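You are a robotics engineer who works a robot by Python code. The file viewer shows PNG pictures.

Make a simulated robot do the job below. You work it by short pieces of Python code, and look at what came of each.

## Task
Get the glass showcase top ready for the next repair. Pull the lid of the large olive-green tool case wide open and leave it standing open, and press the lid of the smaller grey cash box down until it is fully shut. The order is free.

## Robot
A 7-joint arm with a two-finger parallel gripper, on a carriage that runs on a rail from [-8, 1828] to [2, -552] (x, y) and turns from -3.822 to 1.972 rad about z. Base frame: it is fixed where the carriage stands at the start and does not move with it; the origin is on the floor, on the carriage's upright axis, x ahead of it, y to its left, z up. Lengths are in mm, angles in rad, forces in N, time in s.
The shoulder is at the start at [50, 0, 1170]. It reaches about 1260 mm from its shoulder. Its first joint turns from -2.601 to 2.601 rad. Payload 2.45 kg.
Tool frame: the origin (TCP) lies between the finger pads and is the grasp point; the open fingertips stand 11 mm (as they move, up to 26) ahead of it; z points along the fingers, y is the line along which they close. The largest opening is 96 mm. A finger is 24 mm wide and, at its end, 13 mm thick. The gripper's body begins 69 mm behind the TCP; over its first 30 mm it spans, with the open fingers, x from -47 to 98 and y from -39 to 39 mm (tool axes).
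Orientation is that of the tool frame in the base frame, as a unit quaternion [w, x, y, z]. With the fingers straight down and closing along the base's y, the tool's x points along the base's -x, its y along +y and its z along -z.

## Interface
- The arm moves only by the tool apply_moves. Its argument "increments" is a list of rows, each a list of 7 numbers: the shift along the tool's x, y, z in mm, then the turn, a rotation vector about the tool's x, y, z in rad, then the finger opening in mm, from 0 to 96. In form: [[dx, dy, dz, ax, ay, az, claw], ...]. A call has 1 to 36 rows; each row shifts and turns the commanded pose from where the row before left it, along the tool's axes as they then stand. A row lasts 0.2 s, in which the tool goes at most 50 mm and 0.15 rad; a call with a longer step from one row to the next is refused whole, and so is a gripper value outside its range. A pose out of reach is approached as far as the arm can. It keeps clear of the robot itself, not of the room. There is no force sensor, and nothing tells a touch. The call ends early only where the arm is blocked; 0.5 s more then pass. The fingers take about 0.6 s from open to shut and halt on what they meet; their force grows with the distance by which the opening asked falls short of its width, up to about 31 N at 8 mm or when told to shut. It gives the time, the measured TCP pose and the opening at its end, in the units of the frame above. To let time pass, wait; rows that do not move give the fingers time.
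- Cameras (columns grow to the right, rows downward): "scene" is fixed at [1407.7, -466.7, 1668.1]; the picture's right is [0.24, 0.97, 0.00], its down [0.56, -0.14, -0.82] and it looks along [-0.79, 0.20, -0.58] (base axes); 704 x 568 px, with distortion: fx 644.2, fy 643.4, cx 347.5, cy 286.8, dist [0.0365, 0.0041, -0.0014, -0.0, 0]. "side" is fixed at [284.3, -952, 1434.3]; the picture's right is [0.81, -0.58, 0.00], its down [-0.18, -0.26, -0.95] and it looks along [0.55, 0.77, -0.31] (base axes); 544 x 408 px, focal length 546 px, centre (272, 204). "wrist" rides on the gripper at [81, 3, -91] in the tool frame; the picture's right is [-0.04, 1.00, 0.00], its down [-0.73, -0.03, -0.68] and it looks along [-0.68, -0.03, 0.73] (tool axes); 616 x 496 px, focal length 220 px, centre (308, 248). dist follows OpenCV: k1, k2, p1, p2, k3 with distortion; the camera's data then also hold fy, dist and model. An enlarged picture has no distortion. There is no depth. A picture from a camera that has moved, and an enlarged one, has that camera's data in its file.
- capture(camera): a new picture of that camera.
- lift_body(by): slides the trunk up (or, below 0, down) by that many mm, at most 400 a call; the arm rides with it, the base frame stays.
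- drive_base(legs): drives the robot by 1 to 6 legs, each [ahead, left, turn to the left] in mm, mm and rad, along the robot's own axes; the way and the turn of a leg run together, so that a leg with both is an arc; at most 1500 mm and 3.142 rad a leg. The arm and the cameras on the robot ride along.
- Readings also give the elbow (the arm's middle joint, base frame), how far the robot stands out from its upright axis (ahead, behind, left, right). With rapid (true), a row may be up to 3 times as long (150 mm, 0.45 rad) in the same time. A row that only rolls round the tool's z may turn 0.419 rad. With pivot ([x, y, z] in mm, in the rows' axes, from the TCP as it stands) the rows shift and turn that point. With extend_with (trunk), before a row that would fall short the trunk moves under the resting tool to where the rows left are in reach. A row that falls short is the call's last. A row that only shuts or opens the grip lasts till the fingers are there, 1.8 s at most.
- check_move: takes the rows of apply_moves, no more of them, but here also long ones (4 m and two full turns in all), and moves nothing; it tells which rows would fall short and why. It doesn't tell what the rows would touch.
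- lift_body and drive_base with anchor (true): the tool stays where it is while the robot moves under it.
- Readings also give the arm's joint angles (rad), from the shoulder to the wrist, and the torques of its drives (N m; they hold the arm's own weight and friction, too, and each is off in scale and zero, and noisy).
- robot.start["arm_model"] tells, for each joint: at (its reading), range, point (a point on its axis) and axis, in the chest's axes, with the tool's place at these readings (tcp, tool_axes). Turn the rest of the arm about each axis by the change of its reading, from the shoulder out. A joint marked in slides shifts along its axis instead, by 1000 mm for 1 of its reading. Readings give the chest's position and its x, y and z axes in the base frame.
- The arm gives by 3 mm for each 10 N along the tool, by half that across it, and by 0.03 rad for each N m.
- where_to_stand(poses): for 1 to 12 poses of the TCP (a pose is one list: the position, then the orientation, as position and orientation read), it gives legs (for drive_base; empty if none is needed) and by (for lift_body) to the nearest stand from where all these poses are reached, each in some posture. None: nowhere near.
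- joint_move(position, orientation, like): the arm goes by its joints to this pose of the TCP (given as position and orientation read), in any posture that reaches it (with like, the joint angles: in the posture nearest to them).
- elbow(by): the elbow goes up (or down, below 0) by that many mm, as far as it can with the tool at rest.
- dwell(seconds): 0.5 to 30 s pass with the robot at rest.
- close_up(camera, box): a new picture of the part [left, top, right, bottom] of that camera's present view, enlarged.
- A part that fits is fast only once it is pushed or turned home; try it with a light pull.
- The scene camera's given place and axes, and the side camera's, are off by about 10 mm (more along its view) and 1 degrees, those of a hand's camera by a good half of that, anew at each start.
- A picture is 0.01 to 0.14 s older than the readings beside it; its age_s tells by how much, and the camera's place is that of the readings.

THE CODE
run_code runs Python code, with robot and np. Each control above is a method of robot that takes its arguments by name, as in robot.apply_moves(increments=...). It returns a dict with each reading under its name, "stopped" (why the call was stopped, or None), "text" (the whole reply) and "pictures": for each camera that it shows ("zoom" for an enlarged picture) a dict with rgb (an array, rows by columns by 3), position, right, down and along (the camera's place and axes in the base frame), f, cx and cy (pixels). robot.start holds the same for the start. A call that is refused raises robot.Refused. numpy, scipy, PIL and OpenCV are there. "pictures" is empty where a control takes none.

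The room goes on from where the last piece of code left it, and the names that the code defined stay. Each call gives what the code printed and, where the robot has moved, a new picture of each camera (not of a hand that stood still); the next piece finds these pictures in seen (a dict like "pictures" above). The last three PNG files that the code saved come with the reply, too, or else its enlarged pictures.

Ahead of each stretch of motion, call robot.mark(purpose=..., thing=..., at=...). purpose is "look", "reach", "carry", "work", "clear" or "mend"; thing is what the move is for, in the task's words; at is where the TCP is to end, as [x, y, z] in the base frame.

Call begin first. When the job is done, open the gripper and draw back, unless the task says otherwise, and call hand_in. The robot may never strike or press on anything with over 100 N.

Request:
begin()

```text
The code runs in /workdir/runs/start0.
time: 0.0
position: [744.8, 154.1, 999.7]
orientation: [0.0, 0.0, 1.0, 0.0]
finger_gap: 96.1
joint angles: [-0.218, 1.635, 0.168, 0.086, 0.0, -1.635, 0.218]
joint torques: [-1.12, 25.27, 3.07, 1.47, 0.03, -0.02, 0.06]
elbow: [649.2, 133.7, 1211.3]
trunk travel left (down, up): [-675.0, 35.0]
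robot x, y, heading: [0.7, -0.9, 0.001]
stands out: [792.0, 267.0, 2039.0, 762.0]
chest position: [0.2, -0.1, 1171.1]
chest axes: [[1.0, 0.0, 0.0], [0.0, 1.0, 0.0], [0.0, 0.0, 1.0]]
at 0 s; pictures: scene, wrist, side
```

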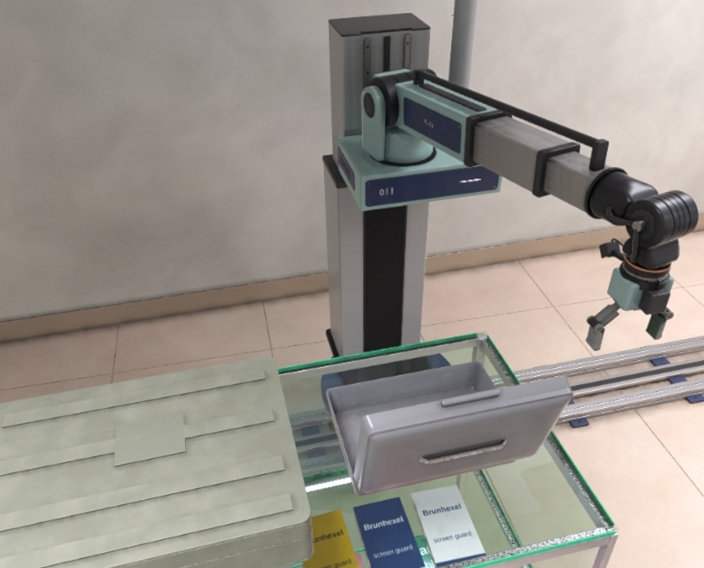

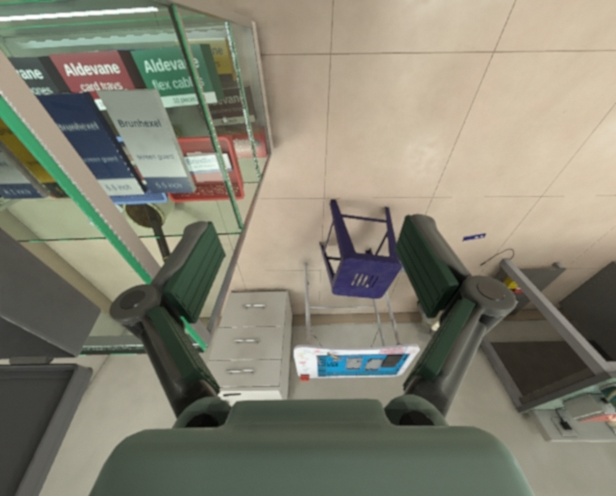

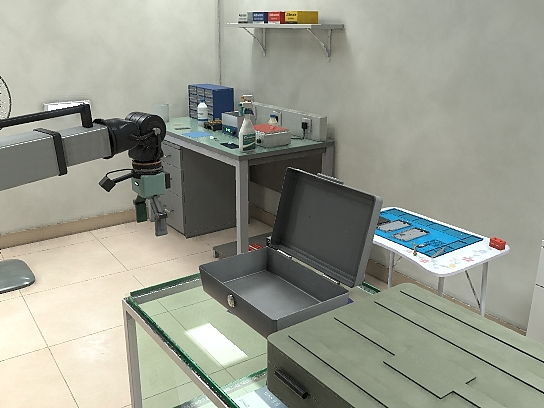

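```python
import pprint
s=robot.start
for k,v in s.items():
    if k!='pictures': print(k, v)
for k,v in s['pictures'].items():
    print(k,{a:b for a,b in v.items() if a!='rgb'})
r=robot.close_up(camera='side',box=[180,150,420,330])
r=robot.close_up(camera='side',box=[250,270,544,408])
r=robot.close_up(camera='scene',box=[300,320,620,568])
print(r['text'])
```

```text
stopped None
text time: 0.0
position: [744.8, 154.1, 999.7]
orientation: [0.0, 0.0, 1.0, 0.0]
finger_gap: 96.1
joint angles: [-0.218, 1.635, 0.168, 0.086, 0.0, -1.635, 0.218]
joint torques: [-1.12, 25.27, 3.07, 1.47, 0.03, -0.02, 0.06]
elbow: [649.2, 133.7, 1211.3]
trunk travel left (down, up): [-675.0, 35.0]
robot x, y, heading: [0.7, -0.9, 0.001]
stands out: [792.0, 267.0, 2039.0, 762.0]
chest position: [0.2, -0.1, 1171.1]
chest axes: [[1.0, 0.0, 0.0], [0.0, 1.0, 0.0], [0.0, 0.0, 1.0]]
time 0.0
position [744.8, 154.1, 999.7]
orientation [0.0, 0.0, 1.0, 0.0]
finger_gap 96.1
joint angles [-0.218, 1.635, 0.168, 0.086, 0.0, -1.635, 0.218]
joint torques [-1.12, 25.27, 3.07, 1.47, 0.03, -0.02, 0.06]
elbow [649.2, 133.7, 1211.3]
trunk travel left (down, up) [-675.0, 35.0]
robot x, y, heading [0.7, -0.9, 0.001]
stands out [792.0, 267.0, 2039.0, 762.0]
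chest position [0.2, -0.1, 1171.1]
chest axes [[1.0, 0.0, 0.0], [0.0, 1.0, 0.0], [0.0, 0.0, 1.0]]
arm_model {'at': [-0.21834, 1.63625, 0.16773, 0.08587, 0.0, -1.63625, 0.21834], 'range': [[-2.56563, 2.56563], [0.66323, 2.40855], [0.0, 0.29671], [0.0, 0.29671], [-2.86234, 2.86234], [-2.00713, 2.00713], [-3.00197, 3.00197]], 'point': [[50.0, 0.0, -130.0], [50.0, 0.0, 0.0], [544.5, 109.7, 33.2], [647.8, 132.6, 40.1], [647.8, 132.6, 40.1], [745.2, 154.2, 46.6], [745.2, 154.2, -18.4]], 'axis': [[0.0, 0.0, -1.0], [0.2166, -0.9763, 0.0], [0.9742, 0.2162, 0.0654], [0.9742, 0.2162, 0.0654], [0.9742, 0.2162, 0.0654], [0.2166, -0.9763, 0.0001], [0.0, -0.0001, -1.0]], 'slides': [False, False, True, True, False, False, False], 'tcp': [745.2, 154.2, -170.0], 'tool_axes': [[-1.0, 0.0001, 0.0], [0.0001, 1.0, -0.0001], [0.0, -0.0001, -1.0]]}
scene {'position': array([1407.7, -466.7, 1668.1]), 'right': array([0.2384, 0.9712, 0.    ]), 'down': array([ 0.5585, -0.1371, -0.8181]), 'along': array([-0.7945,  0.195 , -0.5751]), 'f': 644.2, 'cx': 347.5, 'cy': 286.8, 'fy': 643.4, 'dist': array([ 0.0365,  0.0041, -0.0014, -0.    ,  0.    ]), 'model': 'radial', 'age_s': 0.026}
wrist {'position': array([ 662.2,  158. , 1091. ]), 'right': array([ 3.940e-02,  9.992e-01, -1.000e-04]), 'down': array([ 0.7335, -0.0289,  0.6791]), 'along': array([ 0.6786, -0.0268, -0.734 ]), 'f': 219.7, 'cx': 308.0, 'cy': 248.0, 'age_s': 0.051}
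side {'position': array([ 284.3, -952. , 1434.3]), 'right': array([ 0.8121, -0.5835,  0.    ]), 'down': array([-0.1836, -0.2556, -0.9492]), 'along': array([ 0.5538,  0.7709, -0.3147]), 'f': 546.4, 'cx': 272.0, 'cy': 204.0, 'age_s': 0.026}
2.21 times; it has an f, cx and cy of its own
at 0 s; pictures: 002_zoom.png, 003_zoom.png, 004_zoom.png
```

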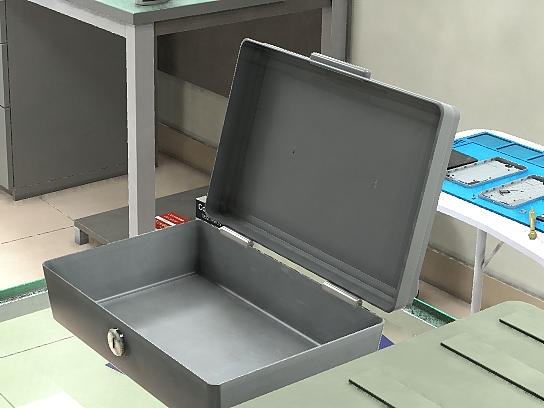

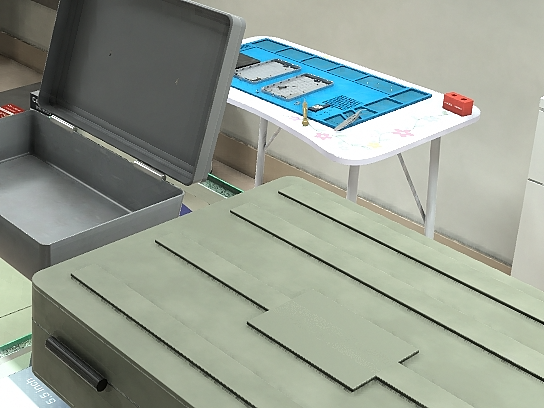

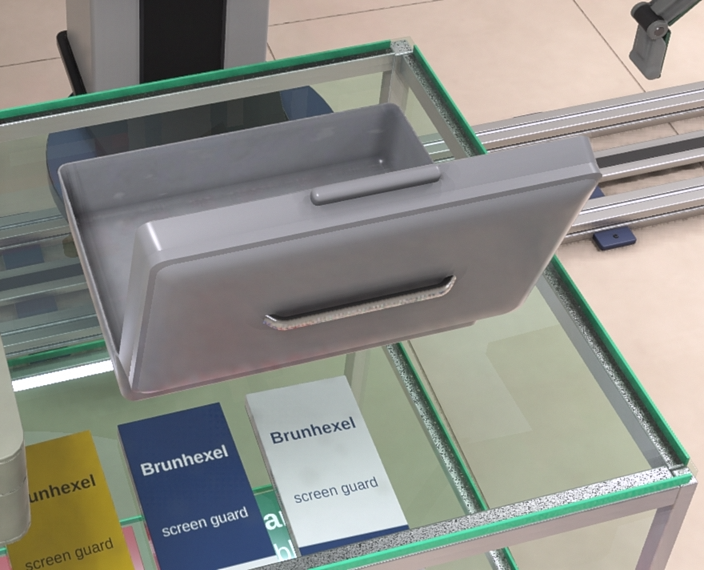

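```python
Z={}
def cu(name,cam,box):
    r=robot.close_up(camera=cam,box=box); Z[name]=r['pictures']['zoom']; return Z[name]
cu('s_tool','side',[255,320,365,408])
cu('c_tool','scene',[0,330,330,568])
cu('c_tool2','scene',[210,340,350,568])
for k,v in Z.items(): print(k,{a:b for a,b in v.items() if a!='rgb'},v['rgb'].shape)
```

```text
s_tool {'position': array([ 284.3, -952. , 1434.3]), 'right': array([ 0.8121, -0.5835,  0.    ]), 'down': array([-0.1836, -0.2556, -0.9492]), 'along': array([ 0.5538,  0.7709, -0.3147]), 'f': 2533.3, 'cx': 95.8, 'cy': -537.8, 'age_s': 0.026} (408, 544, 3)
c_tool {'position': array([1407.7, -466.7, 1668.1]), 'right': array([0.2384, 0.9712, 0.    ]), 'down': array([ 0.5585, -0.1371, -0.8181]), 'along': array([-0.7945,  0.195 , -0.5751]), 'f': 1389.4, 'cx': 741.4, 'cy': -51.9, 'age_s': 0.026} (570, 704, 3)
c_tool2 {'position': array([1407.7, -466.7, 1668.1]), 'right': array([0.2384, 0.9712, 0.    ]), 'down': array([ 0.5585, -0.1371, -0.8181]), 'along': array([-0.7945,  0.195 , -0.5751]), 'f': 1617.5, 'cx': 521.1, 'cy': -133.8, 'age_s': 0.026} (570, 704, 3)
at 0 s; pictures: 005_zoom.png, 006_zoom.png, 007_zoom.png
```

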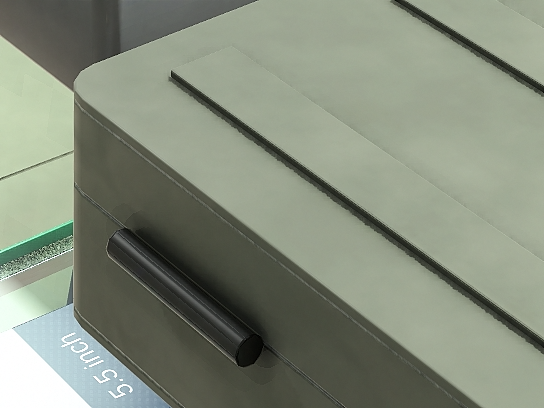

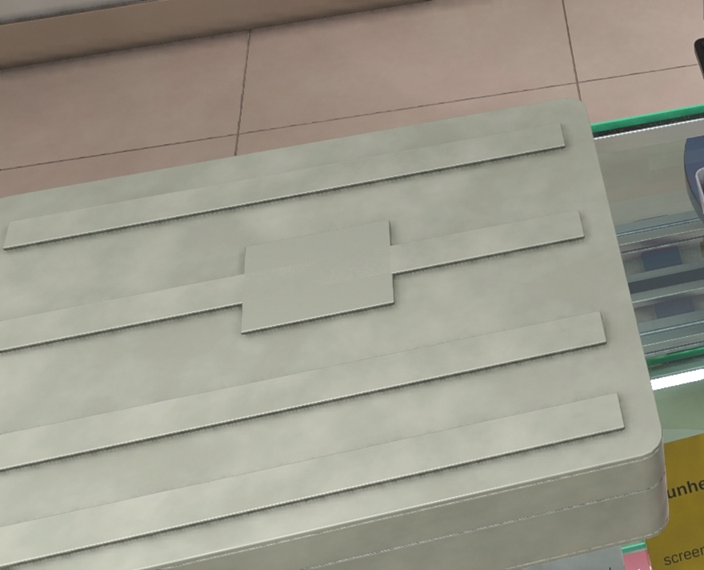

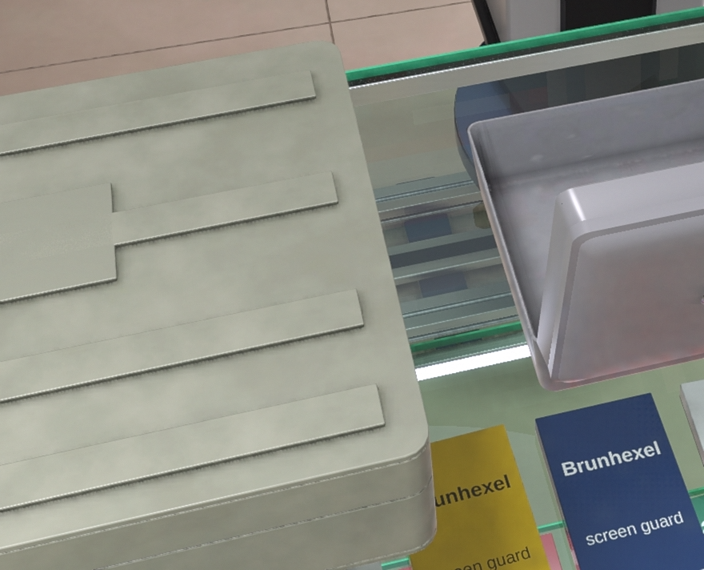

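```python
import cv2
from PIL import Image
cu('s_cash','side',[180,150,420,330]); cu('s_tool2','side',[250,270,544,408]); cu('c_cash','scene',[300,320,620,568])
P0=robot.start['pictures']
def ray(p,u,v):
    if 'dist' in p and p.get('dist') is not None:
        K=np.array([[p['f'],0,p['cx']],[0,p.get('fy',p['f']),p['cy']],[0,0,1]])
        x,y=cv2.undistortPoints(np.array([[[u,v]]],float),K,np.array(p['dist'],float))[0,0]
    else:
        x=(u-p['cx'])/p['f']; y=(v-p['cy'])/p.get('fy',p['f'])
    d=np.array(p['along'])+x*np.array(p['right'])+y*np.array(p['down'])
    return np.array(p['position'],float), d/np.linalg.norm(d)
def tri(*obs):
    A=np.zeros((3,3)); b=np.zeros(3); rs=[ray(*o) for o in obs]
    for o,d in rs:
        M=np.eye(3)-np.outer(d,d); A+=M; b+=M@o
    X=np.linalg.solve(A,b)
    return X.round(1), [round(float(np.linalg.norm(np.cross(X-o,d))),1) for o,d in rs]
def proj(p,X):
    X=np.atleast_2d(np.array(X,float))-p['position']
    c=np.stack([X@p['right'],X@p['down'],X@p['along']],1)
    if 'dist' in p:
        K=np.array([[p['f'],0,p['cx']],[0,p.get('fy',p['f']),p['cy']],[0,0,1]])
        return cv2.projectPoints(c,np.zeros(3),np.zeros(3),K,np.array(p['dist'],float))[0][:,0]
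    return np.stack([p['cx']+p['f']*c[:,0]/c[:,2],p['cy']+p['f']*c[:,1]/c[:,2]],1)
def onplane(p,u,v,n,c):
    o,d=ray(p,u,v); n=np.array(n,float); t=(c-o@n)/(d@n); return (o+t*d).round(1)
S=Z['s_tool2'];C=Z['c_tool']
print('rib1 back',tri((S,71,275),(C,565,147)))
print('rib1 corners',tri((Z['s_tool'],171,72),(C,561,123)), tri((Z['s_tool'],233,45),(C,564,146)))
print('rib2',tri((S,155,240),(C,580,211)))
print('rib3',tri((S,230,209),(C,601,312)))
print('rib4',tri((S,278,190),(C,618,393)))
print('plate',tri((S,247,322),(C,389,221)),tri((S,353,387),(C,245,247)),tri((S,419,349),(C,242,331)))
S=Z['s_cash'];C=Z['c_cash']
print('cash front left',tri((S,43,264),(C,396,104)))
print('cash front right',tri((S,218,385),(C,60,165)))
print('tab',tri((S,312,56),(C,438,172)),tri((S,368,73),(C,314,198)))
print('lid tops',tri((S,245,39),(C,586,137)),tri((S,443,105),(C,141,224)))
print('glass corner',tri((P0['side'],130,293),(P0['scene'],484,332)))
print('fingers', proj(P0['scene'],[[744.8,154.1-54,990],[744.8,154.1+54,990]]),proj(P0['side'],[[744.8,154.1-54,990],[744.8,154.1+54,990]]))
```

```text
rib1 back (array([ 699.3, -416.2, 1011. ]), [1.4, 1.4])
rib1 corners (array([ 690.7, -420.3, 1021. ]), [3.7, 3.7]) (array([ 714.4, -421.1, 1021.9]), [3.2, 3.2])
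rib2 (array([ 775.9, -419.9, 1021. ]), [3.8, 3.8])
rib3 (array([ 860.5, -420. , 1022.1]), [3.8, 3.8])
rib4 (array([ 919.5, -420.2, 1022.4]), [4.1, 4.1])
plate (array([ 754.1, -539.2, 1019.5]), [4.4, 4.4]) (array([ 755.4, -627.5, 1020. ]), [5.0, 5.0]) (array([ 823. , -627.2, 1020. ]), [6.0, 6.0])
cash front left (array([727.2, -91. , 993.8]), [4.0, 4.0])
cash front right (array([ 730.7, -334.9,  993.2]), [5.5, 5.5])
tab (array([ 944.6, -181.3, 1159.1]), [1.2, 1.2]) (array([ 946.8, -248.3, 1159.3]), [1.1, 1.1])
lid tops (array([ 938.4,  -95.5, 1157.4]), [1.9, 1.9]) (array([ 941.2, -335.5, 1156.3]), [2.0, 2.0])
glass corner (array([610.1, -26.2, 946.5]), [5.3, 5.3])
fingers [[594.98349897 353.93590431]
 [655.72759436 343.54329849]] [[163.28805374 234.93099485]
 [143.59938733 221.23339942]]
at 0 s; pictures: 008_zoom.png, 009_zoom.png, 010_zoom.png
```

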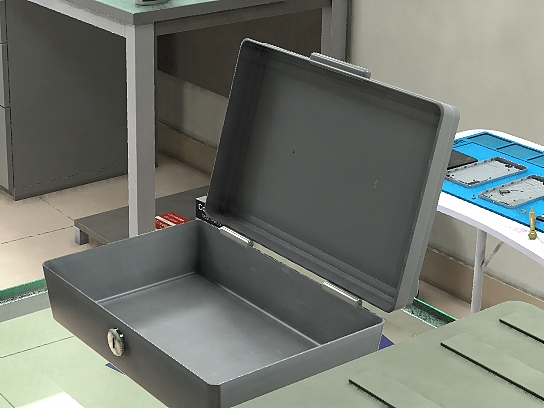

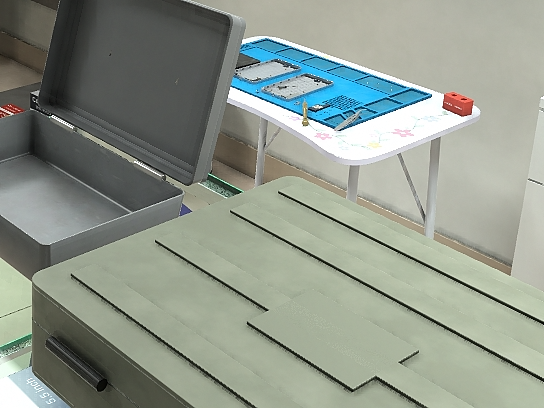

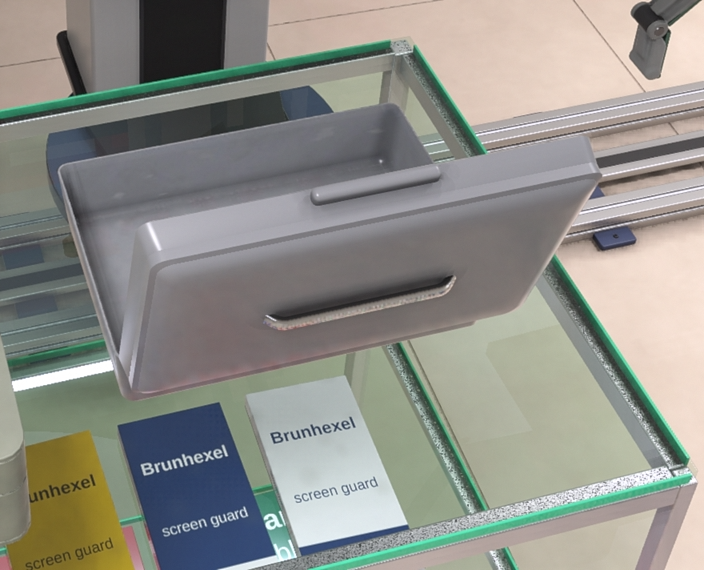

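```python
cu('c_grip','scene',[560,235,704,365]); cu('s_grip','side',[90,140,210,245]); cu('w_cash','wrist',[0,200,260,496])
```

```text
at 0 s; pictures: 011_zoom.png, 012_zoom.png, 013_zoom.png
```

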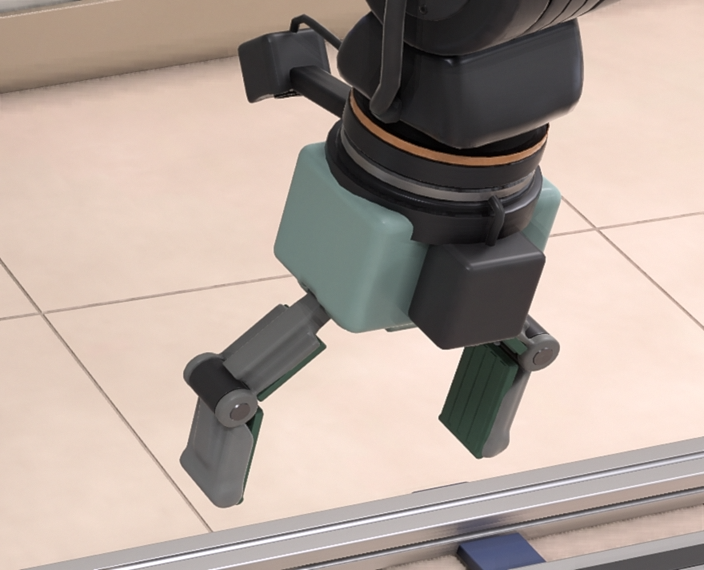

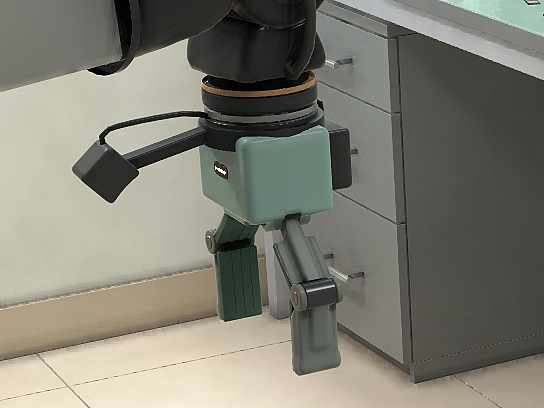

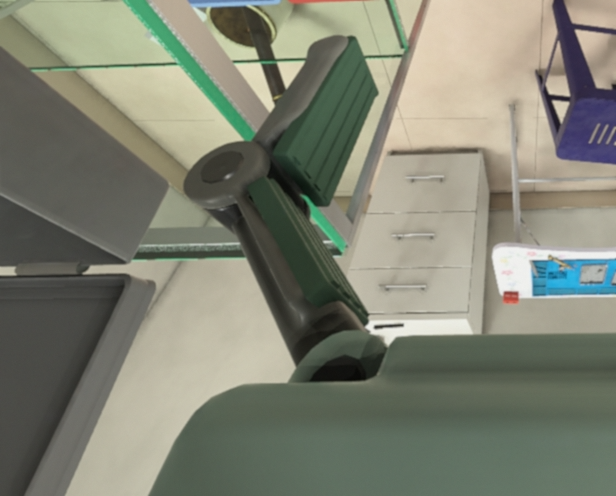

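```python
for nm in ['c_grip','s_grip']:
    print(nm,proj(Z[nm],[[733.8,202.1,988.7],[755.8,202.1,988.7],[733.8,106.1,988.7],[755.8,106.1,988.7]]).round(1).tolist())
print(proj(P0['wrist'],[[733.8,202.1,988.7],[755.8,202.1,988.7],[733.8,106.1,988.7],[755.8,106.1,988.7]]).round(1).tolist())
cu('s_c1','side',[190,235,310,325]); cu('s_c2','side',[280,160,400,250]); cu('s_c3','side',[280,240,400,330])
```

```text
c_grip [[448.9, 461.5], [485.2, 498.9], [218.3, 501.6], [251.3, 540.4]]
s_grip [[234.1, 324.2], [268.3, 316.8], [301.4, 372.0], [337.0, 363.7]]
[[392.1, 215.3], [384.4, 244.7], [221.9, 220.9], [232.4, 249.1]]
at 0 s; pictures: 014_zoom.png, 015_zoom.png, 016_zoom.png
```

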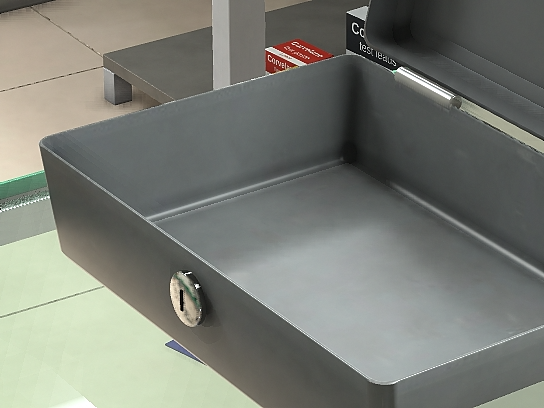

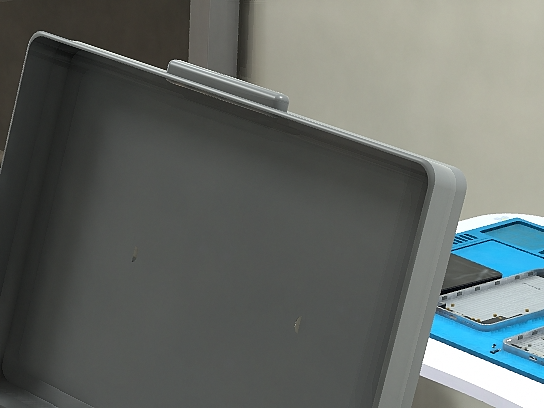

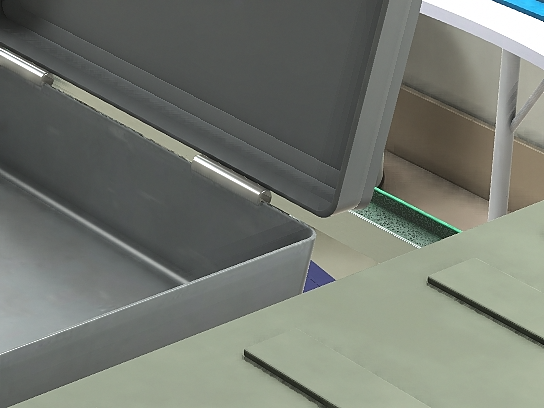

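```python
cu('c_c1','scene',[310,375,460,500]); cu('c_c2','scene',[430,345,590,475]); cu('w_f','wrist',[150,170,470,400])
```

```text
at 0 s; pictures: 017_zoom.png, 018_zoom.png, 019_zoom.png
```

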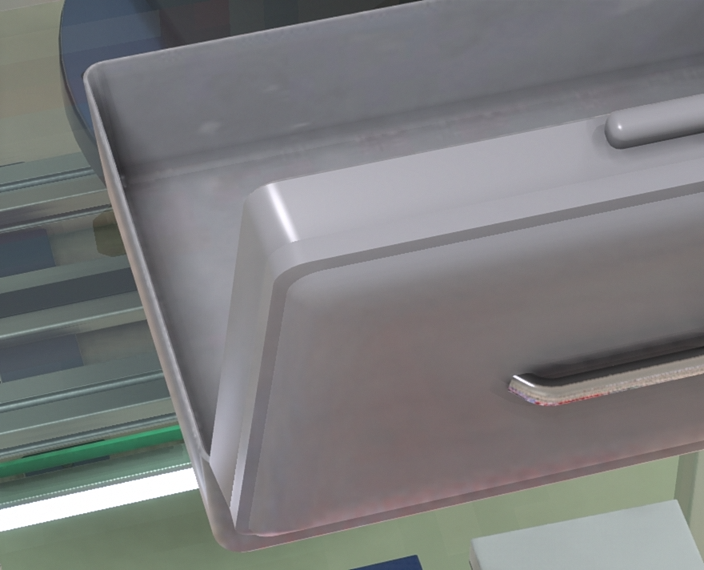

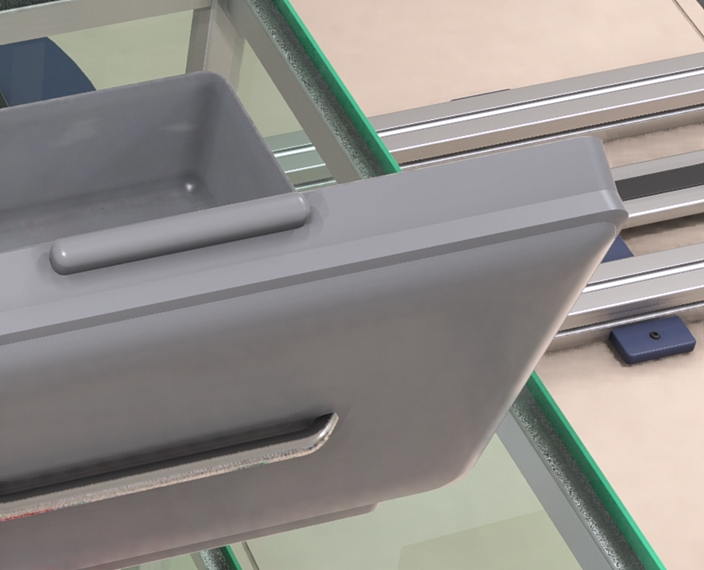

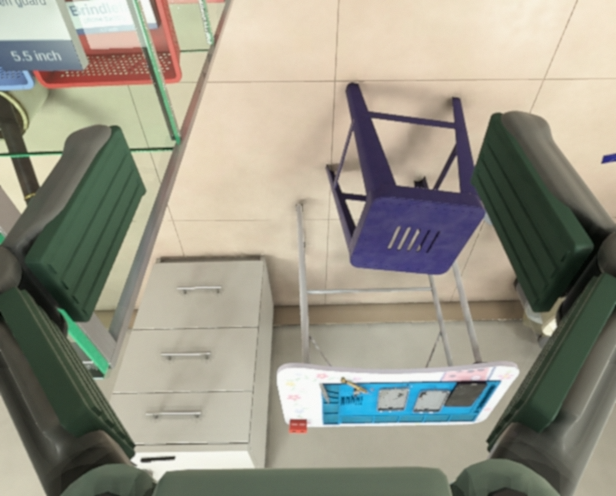

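```python
from scipy.optimize import least_squares
from scipy.spatial.transform import Rotation as Rot
Z['scene']=P0['scene'];Z['side']=P0['side'];Z['wrist']=P0['wrist']
def camof(nm): 
    return {'c':'scene','s':'side','w':'wrist'}[nm[0]] if nm not in('scene','side','wrist') else nm
def corr(p,c):
    # c: shift (cam axes), rot (cam axes)
    R=np.stack([p['right'],p['down'],p['along']],1)
    U,_,Vt=np.linalg.svd(R);R=U@Vt
    R2=R@Rot.from_rotvec(c[3:]).as_matrix()
    q=dict(p); q['position']=np.array(p['position'])+R@c[:3]; q['right'],q['down'],q['along']=R2.T
    return q
known={'A1':[733.8,202.1,988.7],'A2':[755.8,202.1,988.7],'B1':[733.8,106.1,988.7],'B2':[755.8,106.1,988.7]}
obs={'A1':[('c_grip',439,421),('s_grip',224,321),('w_f',494,113)],
'A2':[('c_grip',478,459),('s_grip',262,314),('w_f',472,180)],
'B1':[('w_f',118,126)],'B2':[('c_grip',241,503),('w_f',146,191)],
'r1':[('s_tool',171,72),('c_tool2',311,70)],'r1b':[('s_tool',233,45),('c_tool2',314,96)],
'r2':[('s_tool2',155,240),('c_tool2',333,172)],'r3':[('s_tool2',230,209),('c_tool2',357,290)],'r4':[('s_tool2',278,190),('c_tool2',378,384)],
'p1':[('s_tool2',247,322),('c_tool',389,221)],'p2':[('s_tool2',353,387),('c_tool',245,247)],'p3':[('s_tool2',419,349),('c_tool',242,331)],
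'cfl':[('s_c1',42,140),('c_c2',211,72)],'cfr':[('s_c1',381,384),('c_c1',88,66)],
'ltl':[('s_c2',36,32),('c_c2',592,137)],'ltr':[('s_c2',428,163),('c_c1',257,187)],
'tabl':[('s_c2',172,62),('c_c2',305,203)],'tabr':[('s_c2',285,97),('c_c2',57,256)],
'cbl':[('s_c1',352,54),('w_cash',132,262)],
'h1':[('s_c1',397,73),('w_cash',85,268)],'h2':[('s_c1',458,103),('w_cash',17,269)],
'lbl':[('s_cash',204,216),('w_cash',128,277)],
}
free=[k for k in obs if k not in known]
X0={k:tri(*[(Z[n],u,v) for n,u,v in obs[k]])[0] for k in free}
cams=['scene','side','wrist']
def unpack(x):
    C={c:x[6*i:6*i+6] for i,c in enumerate(cams)}
    X={k:x[18+3*i:21+3*i] for i,k in enumerate(free)}; X.update({k:np.array(v) for k,v in known.items()})
    return C,X
def res(x,verbose=False):
    C,X=unpack(x); r=[]
    for c in cams:
        s=0.6 if c=='wrist' else 1
        r+=list(C[c][:3]/(np.array([6,6,12])*s))+list(C[c][3:]/(0.011*s))
    for k,ob in obs.items():
        for n,u,v in ob:
            p=corr(Z[n],C[camof(n)]); e=(proj(p,X[k])[0]-[u,v])
            d=np.linalg.norm(X[k]-p['position']); mm=e/p['f']*d
            r+=list(mm/(1.0 if k not in('cbl','lbl') else 2.5))
            if verbose: print(k,n,mm.round(1))
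    zs=np.array([X[k][2] for k in['r1','r1b','r2','r3','r4','p1','p2','p3']]); r+=list((zs-zs.mean())/0.8)
    r+=[(X['cfl'][2]-X['cfr'][2])/1,(X['cfl'][2]-X['cbl'][2])/1.5,(X['ltl'][2]-X['ltr'][2])/1]
    return np.array(r)
x0=np.concatenate([np.zeros(18)]+[X0[k] for k in free])
sol=least_squares(res,x0,loss='soft_l1'); res(sol.x,True)
CC,XX=unpack(sol.x)
for c in cams: print(c,CC[c].round(4))
for k in free: print(k,XX[k].round(1),X0[k])
```

```text
A1 c_grip [0.2 0.3]
A1 s_grip [0.9 0.2]
A1 w_f [-0.3  0.5]
A2 c_grip [-1.  -0.1]
A2 s_grip [-1.1 -0.1]
A2 w_f [ 0.4 -0.5]
B1 w_f [0.4 0.7]
B2 c_grip [ 0.6 -0.2]
B2 w_f [-0.5 -0.6]
r1 s_tool [-0.  -0.2]
r1 c_tool2 [-0.1  0. ]
r1b s_tool [0.1 0.7]
r1b c_tool2 [0.4 0. ]
r2 s_tool2 [ 0.  -0.3]
r2 c_tool2 [-0.1 -0.1]
r3 s_tool2 [0.3 0.2]
r3 c_tool2 [ 0.2 -0.2]
r4 s_tool2 [-0.1 -0. ]
r4 c_tool2 [-0.1  0. ]
p1 s_tool2 [ 0.1 -0.4]
p1 c_tool [-0.1 -0.3]
p2 s_tool2 [0.1 0.3]
p2 c_tool [0.2 0.1]
p3 s_tool2 [-0.6 -0.2]
p3 c_tool [-0.5  0.3]
cfl s_c1 [-0.1  0.7]
cfl c_c2 [0.2 0.3]
cfr s_c1 [-0.2 -0.5]
cfr c_c1 [-0.3  0.2]
ltl s_c2 [-0.2 -0.1]
ltl c_c2 [-0.1  0.3]
ltr s_c2 [0.6 0.3]
ltr c_c1 [ 0.3 -0.6]
tabl s_c2 [-0. -0.]
tabl c_c2 [-0.  0.]
tabr s_c2 [0.2 0.1]
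tabr c_c2 [ 0.1 -0.2]
cbl s_c1 [-0.5 -0.6]
cbl w_cash [-0.3  1.1]
h1 s_c1 [ 0.2 -0.7]
h1 w_cash [-0.  -0.4]
h2 s_c1 [-0.1  0.3]
h2 w_cash [0.  0.2]
lbl s_cash [ 0.6 -2.5]
lbl w_cash [-0.2 -1.2]
scene [ 5.4892e+00 -3.8958e+00 -6.1577e+00 -1.2700e-02 -3.5000e-03  1.0100e-02]
side [ 5.33000e-01  1.73300e+00  1.65685e+01 -8.00000e-04  5.00000e-04
  1.50000e-03]
wrist [-9.33000e-01 -2.43430e+00  1.53128e+01  2.60000e-03 -1.20000e-03
  3.50000e-03]
r1 [ 695.4 -419.1 1018. ] [ 690.8 -420.3 1021. ]
r1b [ 718.5 -420.1 1018.5] [ 714.1 -421.4 1022.2]
r2 [ 779.7 -418.7 1017.8] [ 775.7 -420.  1021.1]
r3 [ 863.9 -418.7 1018.1] [ 860.4 -420.2 1022.1]
r4 [ 922.8 -418.4 1018. ] [ 919.5 -420.  1022.4]
p1 [ 757.5 -538.  1017.6] [ 754.1 -539.2 1019.5]
p2 [ 758.4 -625.9 1018.3] [ 755.4 -627.5 1020. ]
p3 [ 825.5 -625.7 1018.1] [ 823.  -627.2 1020. ]
cfl [733.5 -91.8 989.1] [726.9 -93.9 995.7]
cfr [ 734.  -332.3  988.7] [ 728.8 -333.6  992.4]
ltl [ 942.6  -92.5 1151.1] [ 937.6  -96.3 1157.9]
ltr [ 943. -332. 1151.] [ 940.6 -334.5 1156.3]
tabl [ 949.2 -177.9 1155. ] [ 945.1 -181.3 1161.3]
tabr [ 950.7 -245.6 1155.1] [ 947.3 -248.7 1161.1]
cbl [894.8 -87.7 988. ] [891.6 -93.2 995.4]
h1 [ 898.  -119.2  988.9] [ 894.4 -124.6  996.8]
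h2 [ 898.2 -162.9  988.9] [ 894.5 -169.1  997.5]
lbl [900.3 -90.3 993.2] [ 896.7  -95.3 1000.4]
at 0 s; pictures: none, as the robot has not moved
```

```python
def K(n): return corr(Z[n],CC[camof(n)])
Hc=np.array([899,-212,989.])
th=np.radians(105); er=np.array([-np.cos(th),0,np.sin(th)]); en=np.array([np.sin(th),0,np.cos(th)])
def lidc(X): return ((X-Hc)@er).round(1),((X-Hc)@en).round(1),X[1]
# front wall of lid plane r=169
for uv in [(400,172),(400,240),(400,250),(400,262)]:
    print('cash lid front',uv,lidc(onplane(K('c_c2'),*uv,er,Hc@er+169)))
for h in (22,25,28):
    print('handle base',h,lidc(onplane(K('c_c2'),330,417,en,Hc@en+h)),lidc(onplane(K('c_c1'),515,380,en,Hc@en+h)))
print('glass corner',tri((K('side'),130,293),(K('scene'),484,332)))
print('cash bottom',onplane(K('s_c1'),62,252,[1,0,0],733))
# tool case outline on top plane
for uv in [(100,177),(300,143),(560,100),(590,140),(625,280),(655,420),(630,461),(400,508),(150,561)]:
    print('top',uv,onplane(K('c_tool'),*uv,[0,0,1],1016))
for uv in [(90,108),(200,203),(400,372),(110,55),(240,3)]:
    print('top side',uv,onplane(K('s_tool'),*uv,[0,0,1],1016),onplane(K('s_tool'),*uv,[0,0,1],1013))
for xf in (668,672,676):
    print('seam',xf,[onplane(K('s_tool'),*uv,[1,0,0],xf) for uv in [(90,200),(340,405),(150,385),(200,209)]])
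for xb in (955,960,965):
    print('backseam',xb,[onplane(K('c_tool'),*uv,[1,0,0],xb) for uv in [(630,466),(630,494),(630,541),(400,543)]])
for xf in (655,660,665):
    print('tab',xf,[onplane(K('s_tool'),*uv,[1,0,0],xf) for uv in [(120,243),(249,350)]])
cu('s_tab','side',[268,358,318,405])
```

```text
cash lid front (400, 172) (np.float64(169.0), np.float64(-0.2), np.float64(-147.7))
cash lid front (400, 240) (np.float64(169.0), np.float64(18.6), np.float64(-155.9))
cash lid front (400, 250) (np.float64(169.0), np.float64(21.3), np.float64(-157.1))
cash lid front (400, 262) (np.float64(169.0), np.float64(24.6), np.float64(-158.5))
handle base 22 (np.float64(74.2), np.float64(22.0), np.float64(-152.1)) (np.float64(72.7), np.float64(22.0), np.float64(-260.5))
handle base 25 (np.float64(81.6), np.float64(25.0), np.float64(-155.2)) (np.float64(80.0), np.float64(24.9), np.float64(-262.5))
handle base 28 (np.float64(88.9), np.float64(28.0), np.float64(-158.4)) (np.float64(87.3), np.float64(28.0), np.float64(-264.6))
glass corner (array([618.3, -24.8, 940.4]), [1.1, 1.1])
cash bottom [ 733.  -106.4  944. ]
top (100, 177) [ 667.9 -722.9 1016. ]
top (300, 143) [ 668. -594. 1016.]
top (560, 100) [ 669.5 -416.2 1016. ]
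top (590, 140) [ 715. -402. 1016.]
top (625, 280) [ 841.8 -400.4 1016. ]
top (655, 420) [ 943.7 -401.7 1016. ]
top (630, 461) [ 965.5 -419.6 1016. ]
top (400, 508) [ 963.1 -540.8 1016. ]
top (150, 561) [ 961.7 -664.9 1016. ]
top side (90, 108) [ 666.4 -418.4 1016. ] [ 669.1 -414.6 1013. ]
top side (200, 203) [ 663.6 -474.  1016. ] [ 666.3 -470.6 1013. ]
top side (400, 372) [ 660.3 -558.6 1016. ] [ 663.  -555.8 1013. ]
top side (110, 55) [ 688.  -398.5 1016. ] [ 690.9 -394.6 1013. ]
top side (240, 3) [ 738.9 -397.9 1016. ] [ 742.1 -394.  1013. ]
seam 668 [array([ 668. , -416. ,  982.8]), array([ 668. , -528.6,  983. ]), array([ 668. , -446.1,  936.3]), array([ 668. , -468.5, 1009.2])]
seam 672 [array([ 672. , -410.4,  978. ]), array([ 672. , -524.2,  978.3]), array([ 672. , -440.8,  931. ]), array([ 672. , -463.4, 1004.7])]
seam 676 [array([ 676. , -404.8,  973.2]), array([ 676. , -519.8,  973.5]), array([ 676. , -435.5,  925.8]), array([ 676. , -458.4, 1000.3])]
backseam 955 [array([ 955. , -418.9,  995.9]), array([ 955. , -420.4,  969.9]), array([ 955. , -423.1,  924. ]), array([ 955. , -547. ,  972.9])]
backseam 960 [array([ 960. , -419.4, 1003.4]), array([ 960. , -420.8,  977.7]), array([ 960. , -423.5,  932.2]), array([ 960. , -546.1,  980.6])]
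backseam 965 [array([ 965. , -419.8, 1010.8]), array([ 965. , -421.3,  985.4]), array([ 965. , -423.9,  940.4]), array([ 965. , -545.1,  988.3])]
tab 655 [array([ 655. , -448.7,  992.1]), array([ 655. , -506.5,  992.3])]
tab 660 [array([ 660. , -441.9,  986.1]), array([ 660. , -500.5,  986.3])]
tab 665 [array([ 665. , -435.1,  980.1]), array([ 665. , -494.5,  980.2])]
at 0 s; pictures: 020_zoom.png
```

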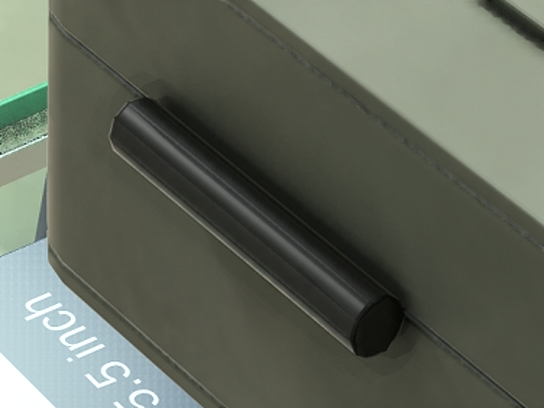

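```python
cu('c_f1','scene',[200,480,320,568]); cu('c_f2','scene',[80,490,210,568]); cu('c_f3','scene',[0,380,200,568])
```

```text
at 0 s; pictures: 021_zoom.png, 022_zoom.png, 023_zoom.png
```

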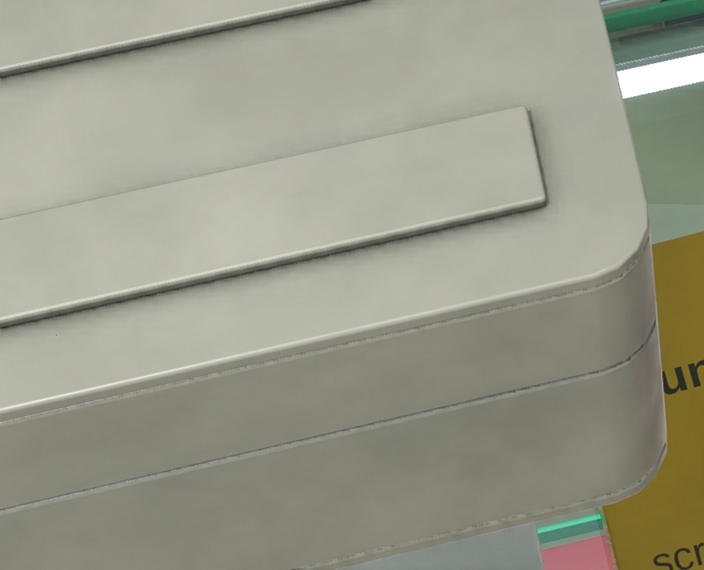

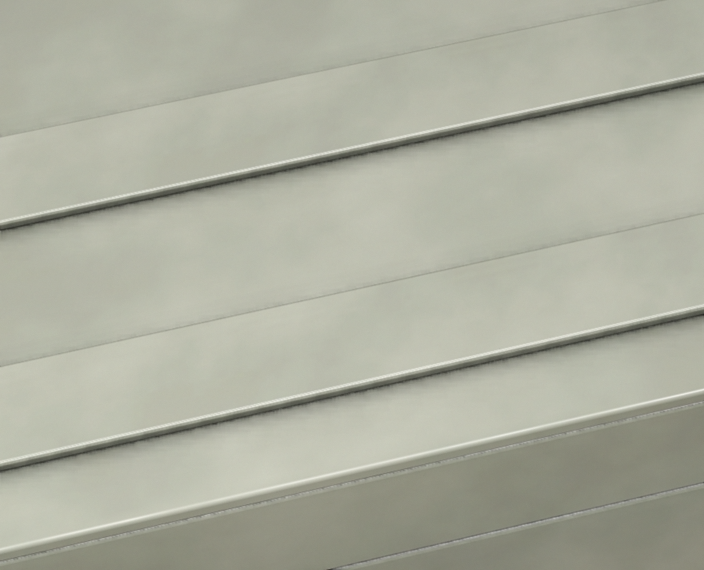

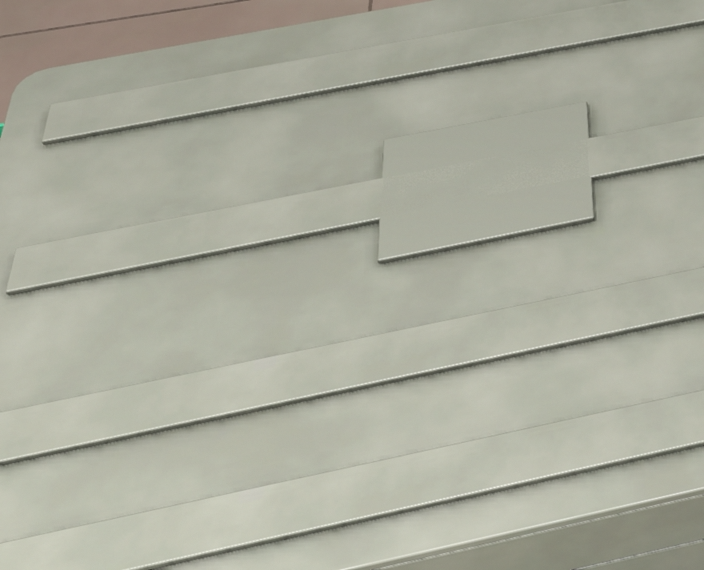

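```python
cu('s_f1','side',[390,270,544,385]); cu('s_f2','side',[450,290,544,360]); cu('s_f3','side',[300,340,420,408])
```

```text
at 0 s; pictures: 024_zoom.png, 025_zoom.png, 026_zoom.png
```

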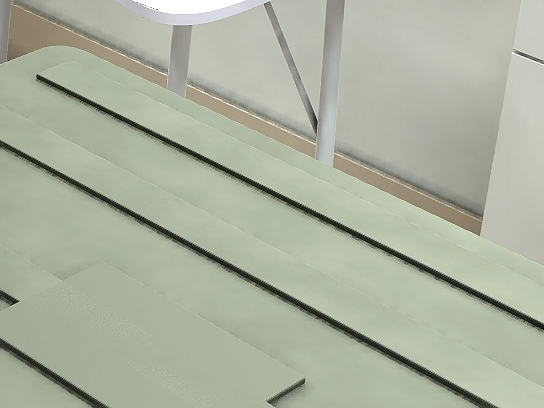

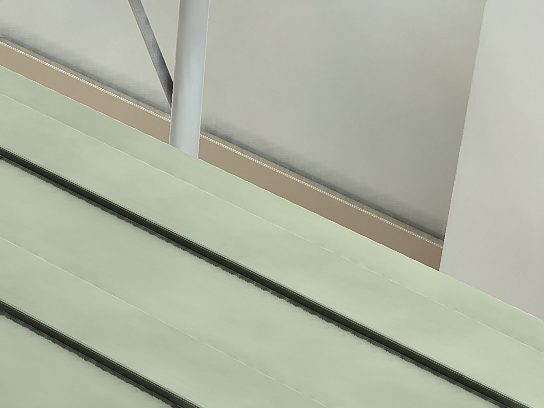

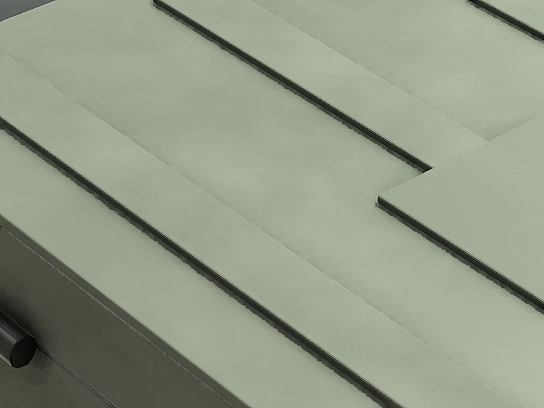

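```python
from scipy.interpolate import CubicSpline, PchipInterpolator
from scipy.spatial.transform import RotationSpline, Slerp
def q2R(q): return Rot.from_quat([q[1],q[2],q[3],q[0]])
def R2q(R): x,y,z,w=R.as_quat(); return [w,x,y,z]
def down(psi,tilt=0):
    # fingers down, camera side toward psi (deg); tilt>0 leans the fingers toward +x
    a=np.radians(psi); x=np.array([np.cos(a),np.sin(a),0]); z=np.array([0,0,-1.]); y=np.cross(z,x)
    return Rot.from_rotvec([0,-np.radians(tilt),0])*Rot.from_matrix(np.stack([x,y,z],1))
cmd={'p':np.array(robot.start['position'],float),'R':q2R(robot.start['orientation']),'g':96.}
def to_rows(poses,p=None,R=None):
    p=cmd['p'] if p is None else p; R=cmd['R'] if R is None else R; rows=[]
    for P,Q,g in poses:
        rows.append([float(v) for v in list(R.inv().apply(P-p))+list((R.inv()*Q).as_rotvec())+[np.clip(g,0,96)]]); p,R=P,Q
    return rows
def path(wps,v=40,w=0.12,ease=(2.5,2.5)):
    # smooth path from the commanded pose through the waypoints (p,R,g)
    W=[(cmd['p'],cmd['R'],cmd['g'])]+[(np.array(a,float),b,c) for a,b,c in wps]
    d=[max(np.linalg.norm(W[i+1][0]-W[i][0])/v,(W[i][1].inv()*W[i+1][1]).magnitude()/w,1e-3) for i in range(len(W)-1)]
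    t=np.concatenate([[0],np.cumsum(d)])
    ps=PchipInterpolator(t,np.array([a[0] for a in W])) if len(W)>2 else (lambda s:W[0][0]+np.multiply.outer(s/t[-1],W[1][0]-W[0][0]))
    rs=Slerp(t,Rot.concatenate([a[1] for a in W]))
    tt=np.linspace(0,t[-1],600); PP=ps(tt); RR=rs(tt)
    ds=np.maximum(np.linalg.norm(np.diff(PP,axis=0),axis=1)/v,(RR[:-1].inv()*RR[1:]).magnitude()/w)+1e-9
    ss=np.concatenate([[0],np.cumsum(ds)]); n=2
    while True:
        k=np.arange(n)+.5; sp=np.minimum(1,np.minimum(k/max(ease[0],1e-3),(n-k)/max(ease[1],1e-3)))
        if sp.sum()>=ss[-1]: break
        n+=1
    s=np.cumsum(sp)/sp.sum()*ss[-1]; ti=np.clip(np.interp(s,ss,tt),0,t[-1])
    return [(ps(np.array([x]))[0],rs([x])[0],float(np.interp(x,t,[a[2] for a in W]))) for x in ti]
log=[]
def go(poses,**kw):
    rows=to_rows(poses); r=robot.apply_moves(increments=rows,**kw)
    cmd.update(p=poses[-1][0].copy(),R=poses[-1][1],g=poses[-1][2]); log.append(r)
    print(r['text']); print('err',(np.array(r['position'])-cmd['p']).round(1),(q2R(r['orientation'])*cmd['R'].inv()).as_rotvec().round(3))
    return r
def chk(poses):
    r=robot.check_move(increments=to_rows(poses)); print(r['text'])
print(down(180).as_matrix().round(2),cmd['R'].as_matrix().round(2))
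pl=path([([900,20,1150],down(135),96),([1015,-195,1200],down(85),60)])
for P,Q,g in pl: print(P.round(),round(g))
chk(pl)
print([onplane(K('c_f3'),*uv,[0,0,1],1017) for uv in [(43,143),(8,293),(8,110)]])
print([onplane(K('c_f2'),*uv,[1,0,0],965) for uv in [(330,569),(700,485),(5,560)]])
```

```text
[[-1.  0.  0.]
 [ 0.  1.  0.]
 [ 0.  0. -1.]] [[-1.  0.  0.]
 [ 0.  1.  0.]
 [ 0.  0. -1.]]
[ 750.  151. 1005.] 96
[ 764.  142. 1021.] 96
[ 787.  127. 1047.] 96
[ 811.  109. 1072.] 96
[ 834.   90. 1095.] 96
[ 856.   69. 1117.] 96
[ 877.   48. 1134.] 96
[ 896.   25. 1148.] 96
[ 914.    2. 1158.] 92
[ 931.  -24. 1168.] 88
[ 948.  -50. 1177.] 83
[ 964.  -78. 1185.] 78
[ 979. -107. 1191.] 73
[ 993. -137. 1196.] 69
[1006. -169. 1199.] 64
[1013. -188. 1200.] 61
[1015. -195. 1200.] 60
every row is in reach
[array([ 720.8, -773.4, 1017. ]), array([ 804.4, -773. , 1017. ]), array([ 695.7, -792.3, 1017. ])]
[array([ 965. , -597.4,  985.1]), array([ 965. , -521.6,  985.1]), array([ 965. , -655. , 1012.9])]
at 0 s; pictures: scene, wrist, side
```

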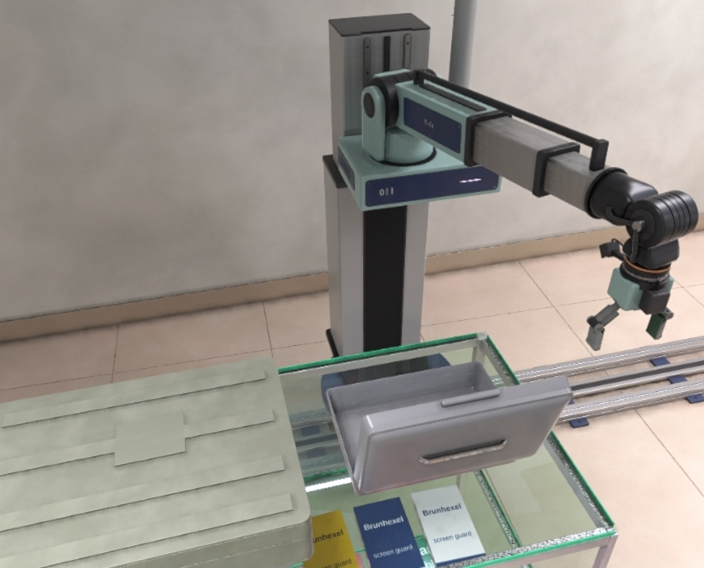

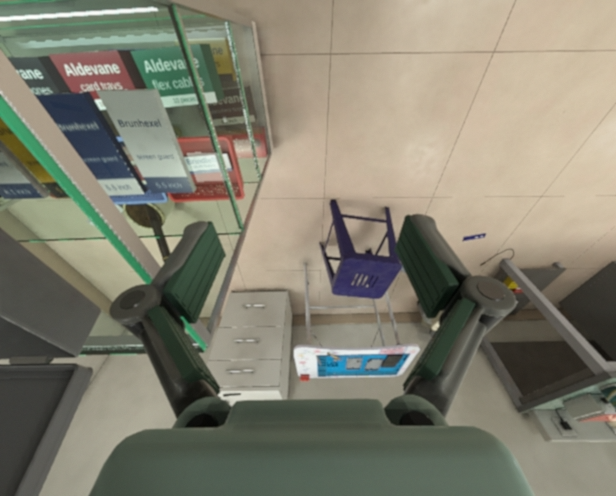

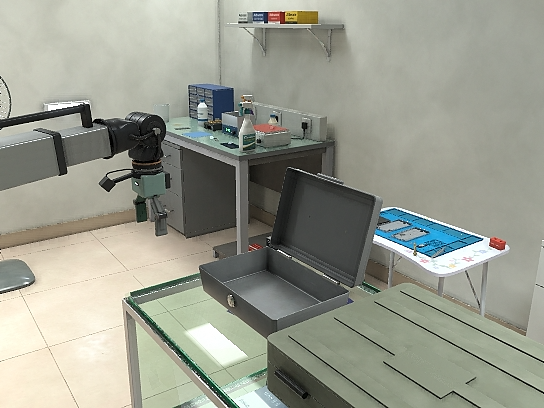

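```python
pl=path([([905,20,1172],down(135),90),([1015,-200,1205],down(85),56)],v=46,w=0.14)
robot.mark(purpose='reach',thing='lid of the grey cash box',at=[1015,-200,1205])
r=go(pl)
```

```text
time: 3.6
position: [1016.2, -198.3, 1202.6]
orientation: [0.001, 0.738, 0.675, 0.0]
finger_gap: 55.8
joint angles: [0.202, 1.819, 0.298, 0.26, -0.002, -1.819, 1.457]
joint torques: [-1.24, 34.05, 9.62, 7.6, 0.11, -0.05, 0.09]
elbow: [918.0, -180.3, 1396.0]
joints allow a turn about the tool's z of: [1.396, -4.363]
trunk travel left (down, up): [-675.0, 35.0]
robot x, y, heading: [0.7, -0.9, 0.001]
stands out: [1065.0, 267.0, 2039.0, 762.0]
chest position: [0.2, -0.1, 1171.1]
chest axes: [[1.0, 0.0, 0.0], [0.0, 1.0, 0.0], [0.0, 0.0, 1.0]]
err [ 1.2  1.7 -2.4] [-0.001 -0.001 -0.002]
at 4 s; pictures: scene, wrist, side
```

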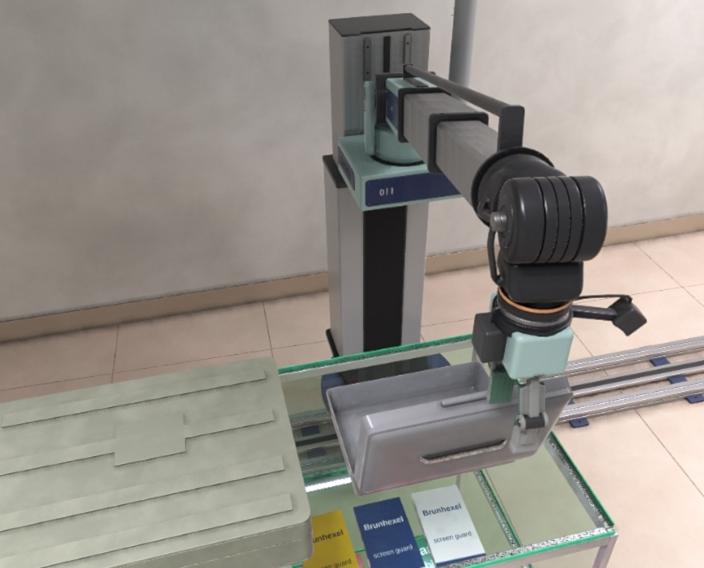

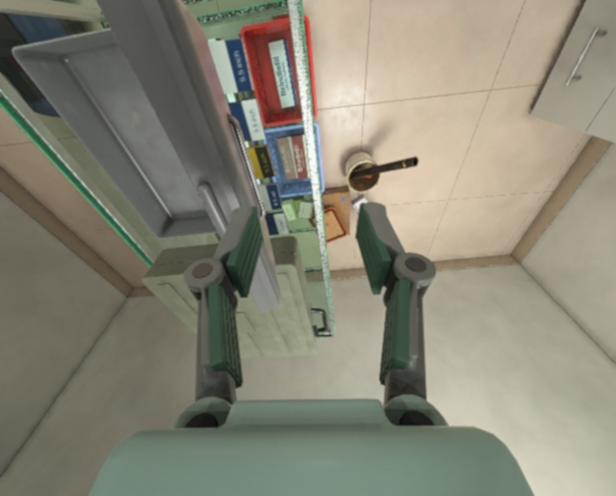

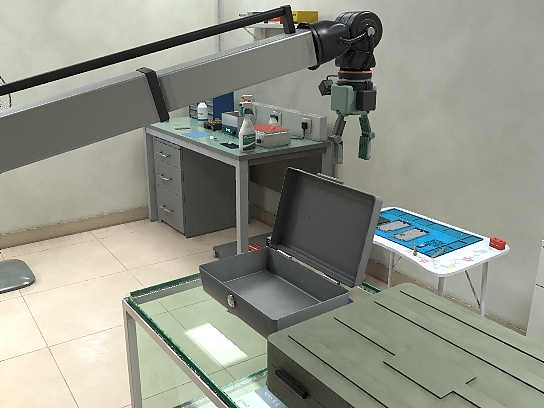

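```python
Z['w_1']=seen['wrist']
cu('w_h1','wrist',[260,275,365,365]); cu('w_h2','wrist',[220,210,400,370]); cu('s_g2','side',[310,70,400,175]); 
```

```text
at 4 s; pictures: 031_zoom.png, 032_zoom.png, 033_zoom.png
```

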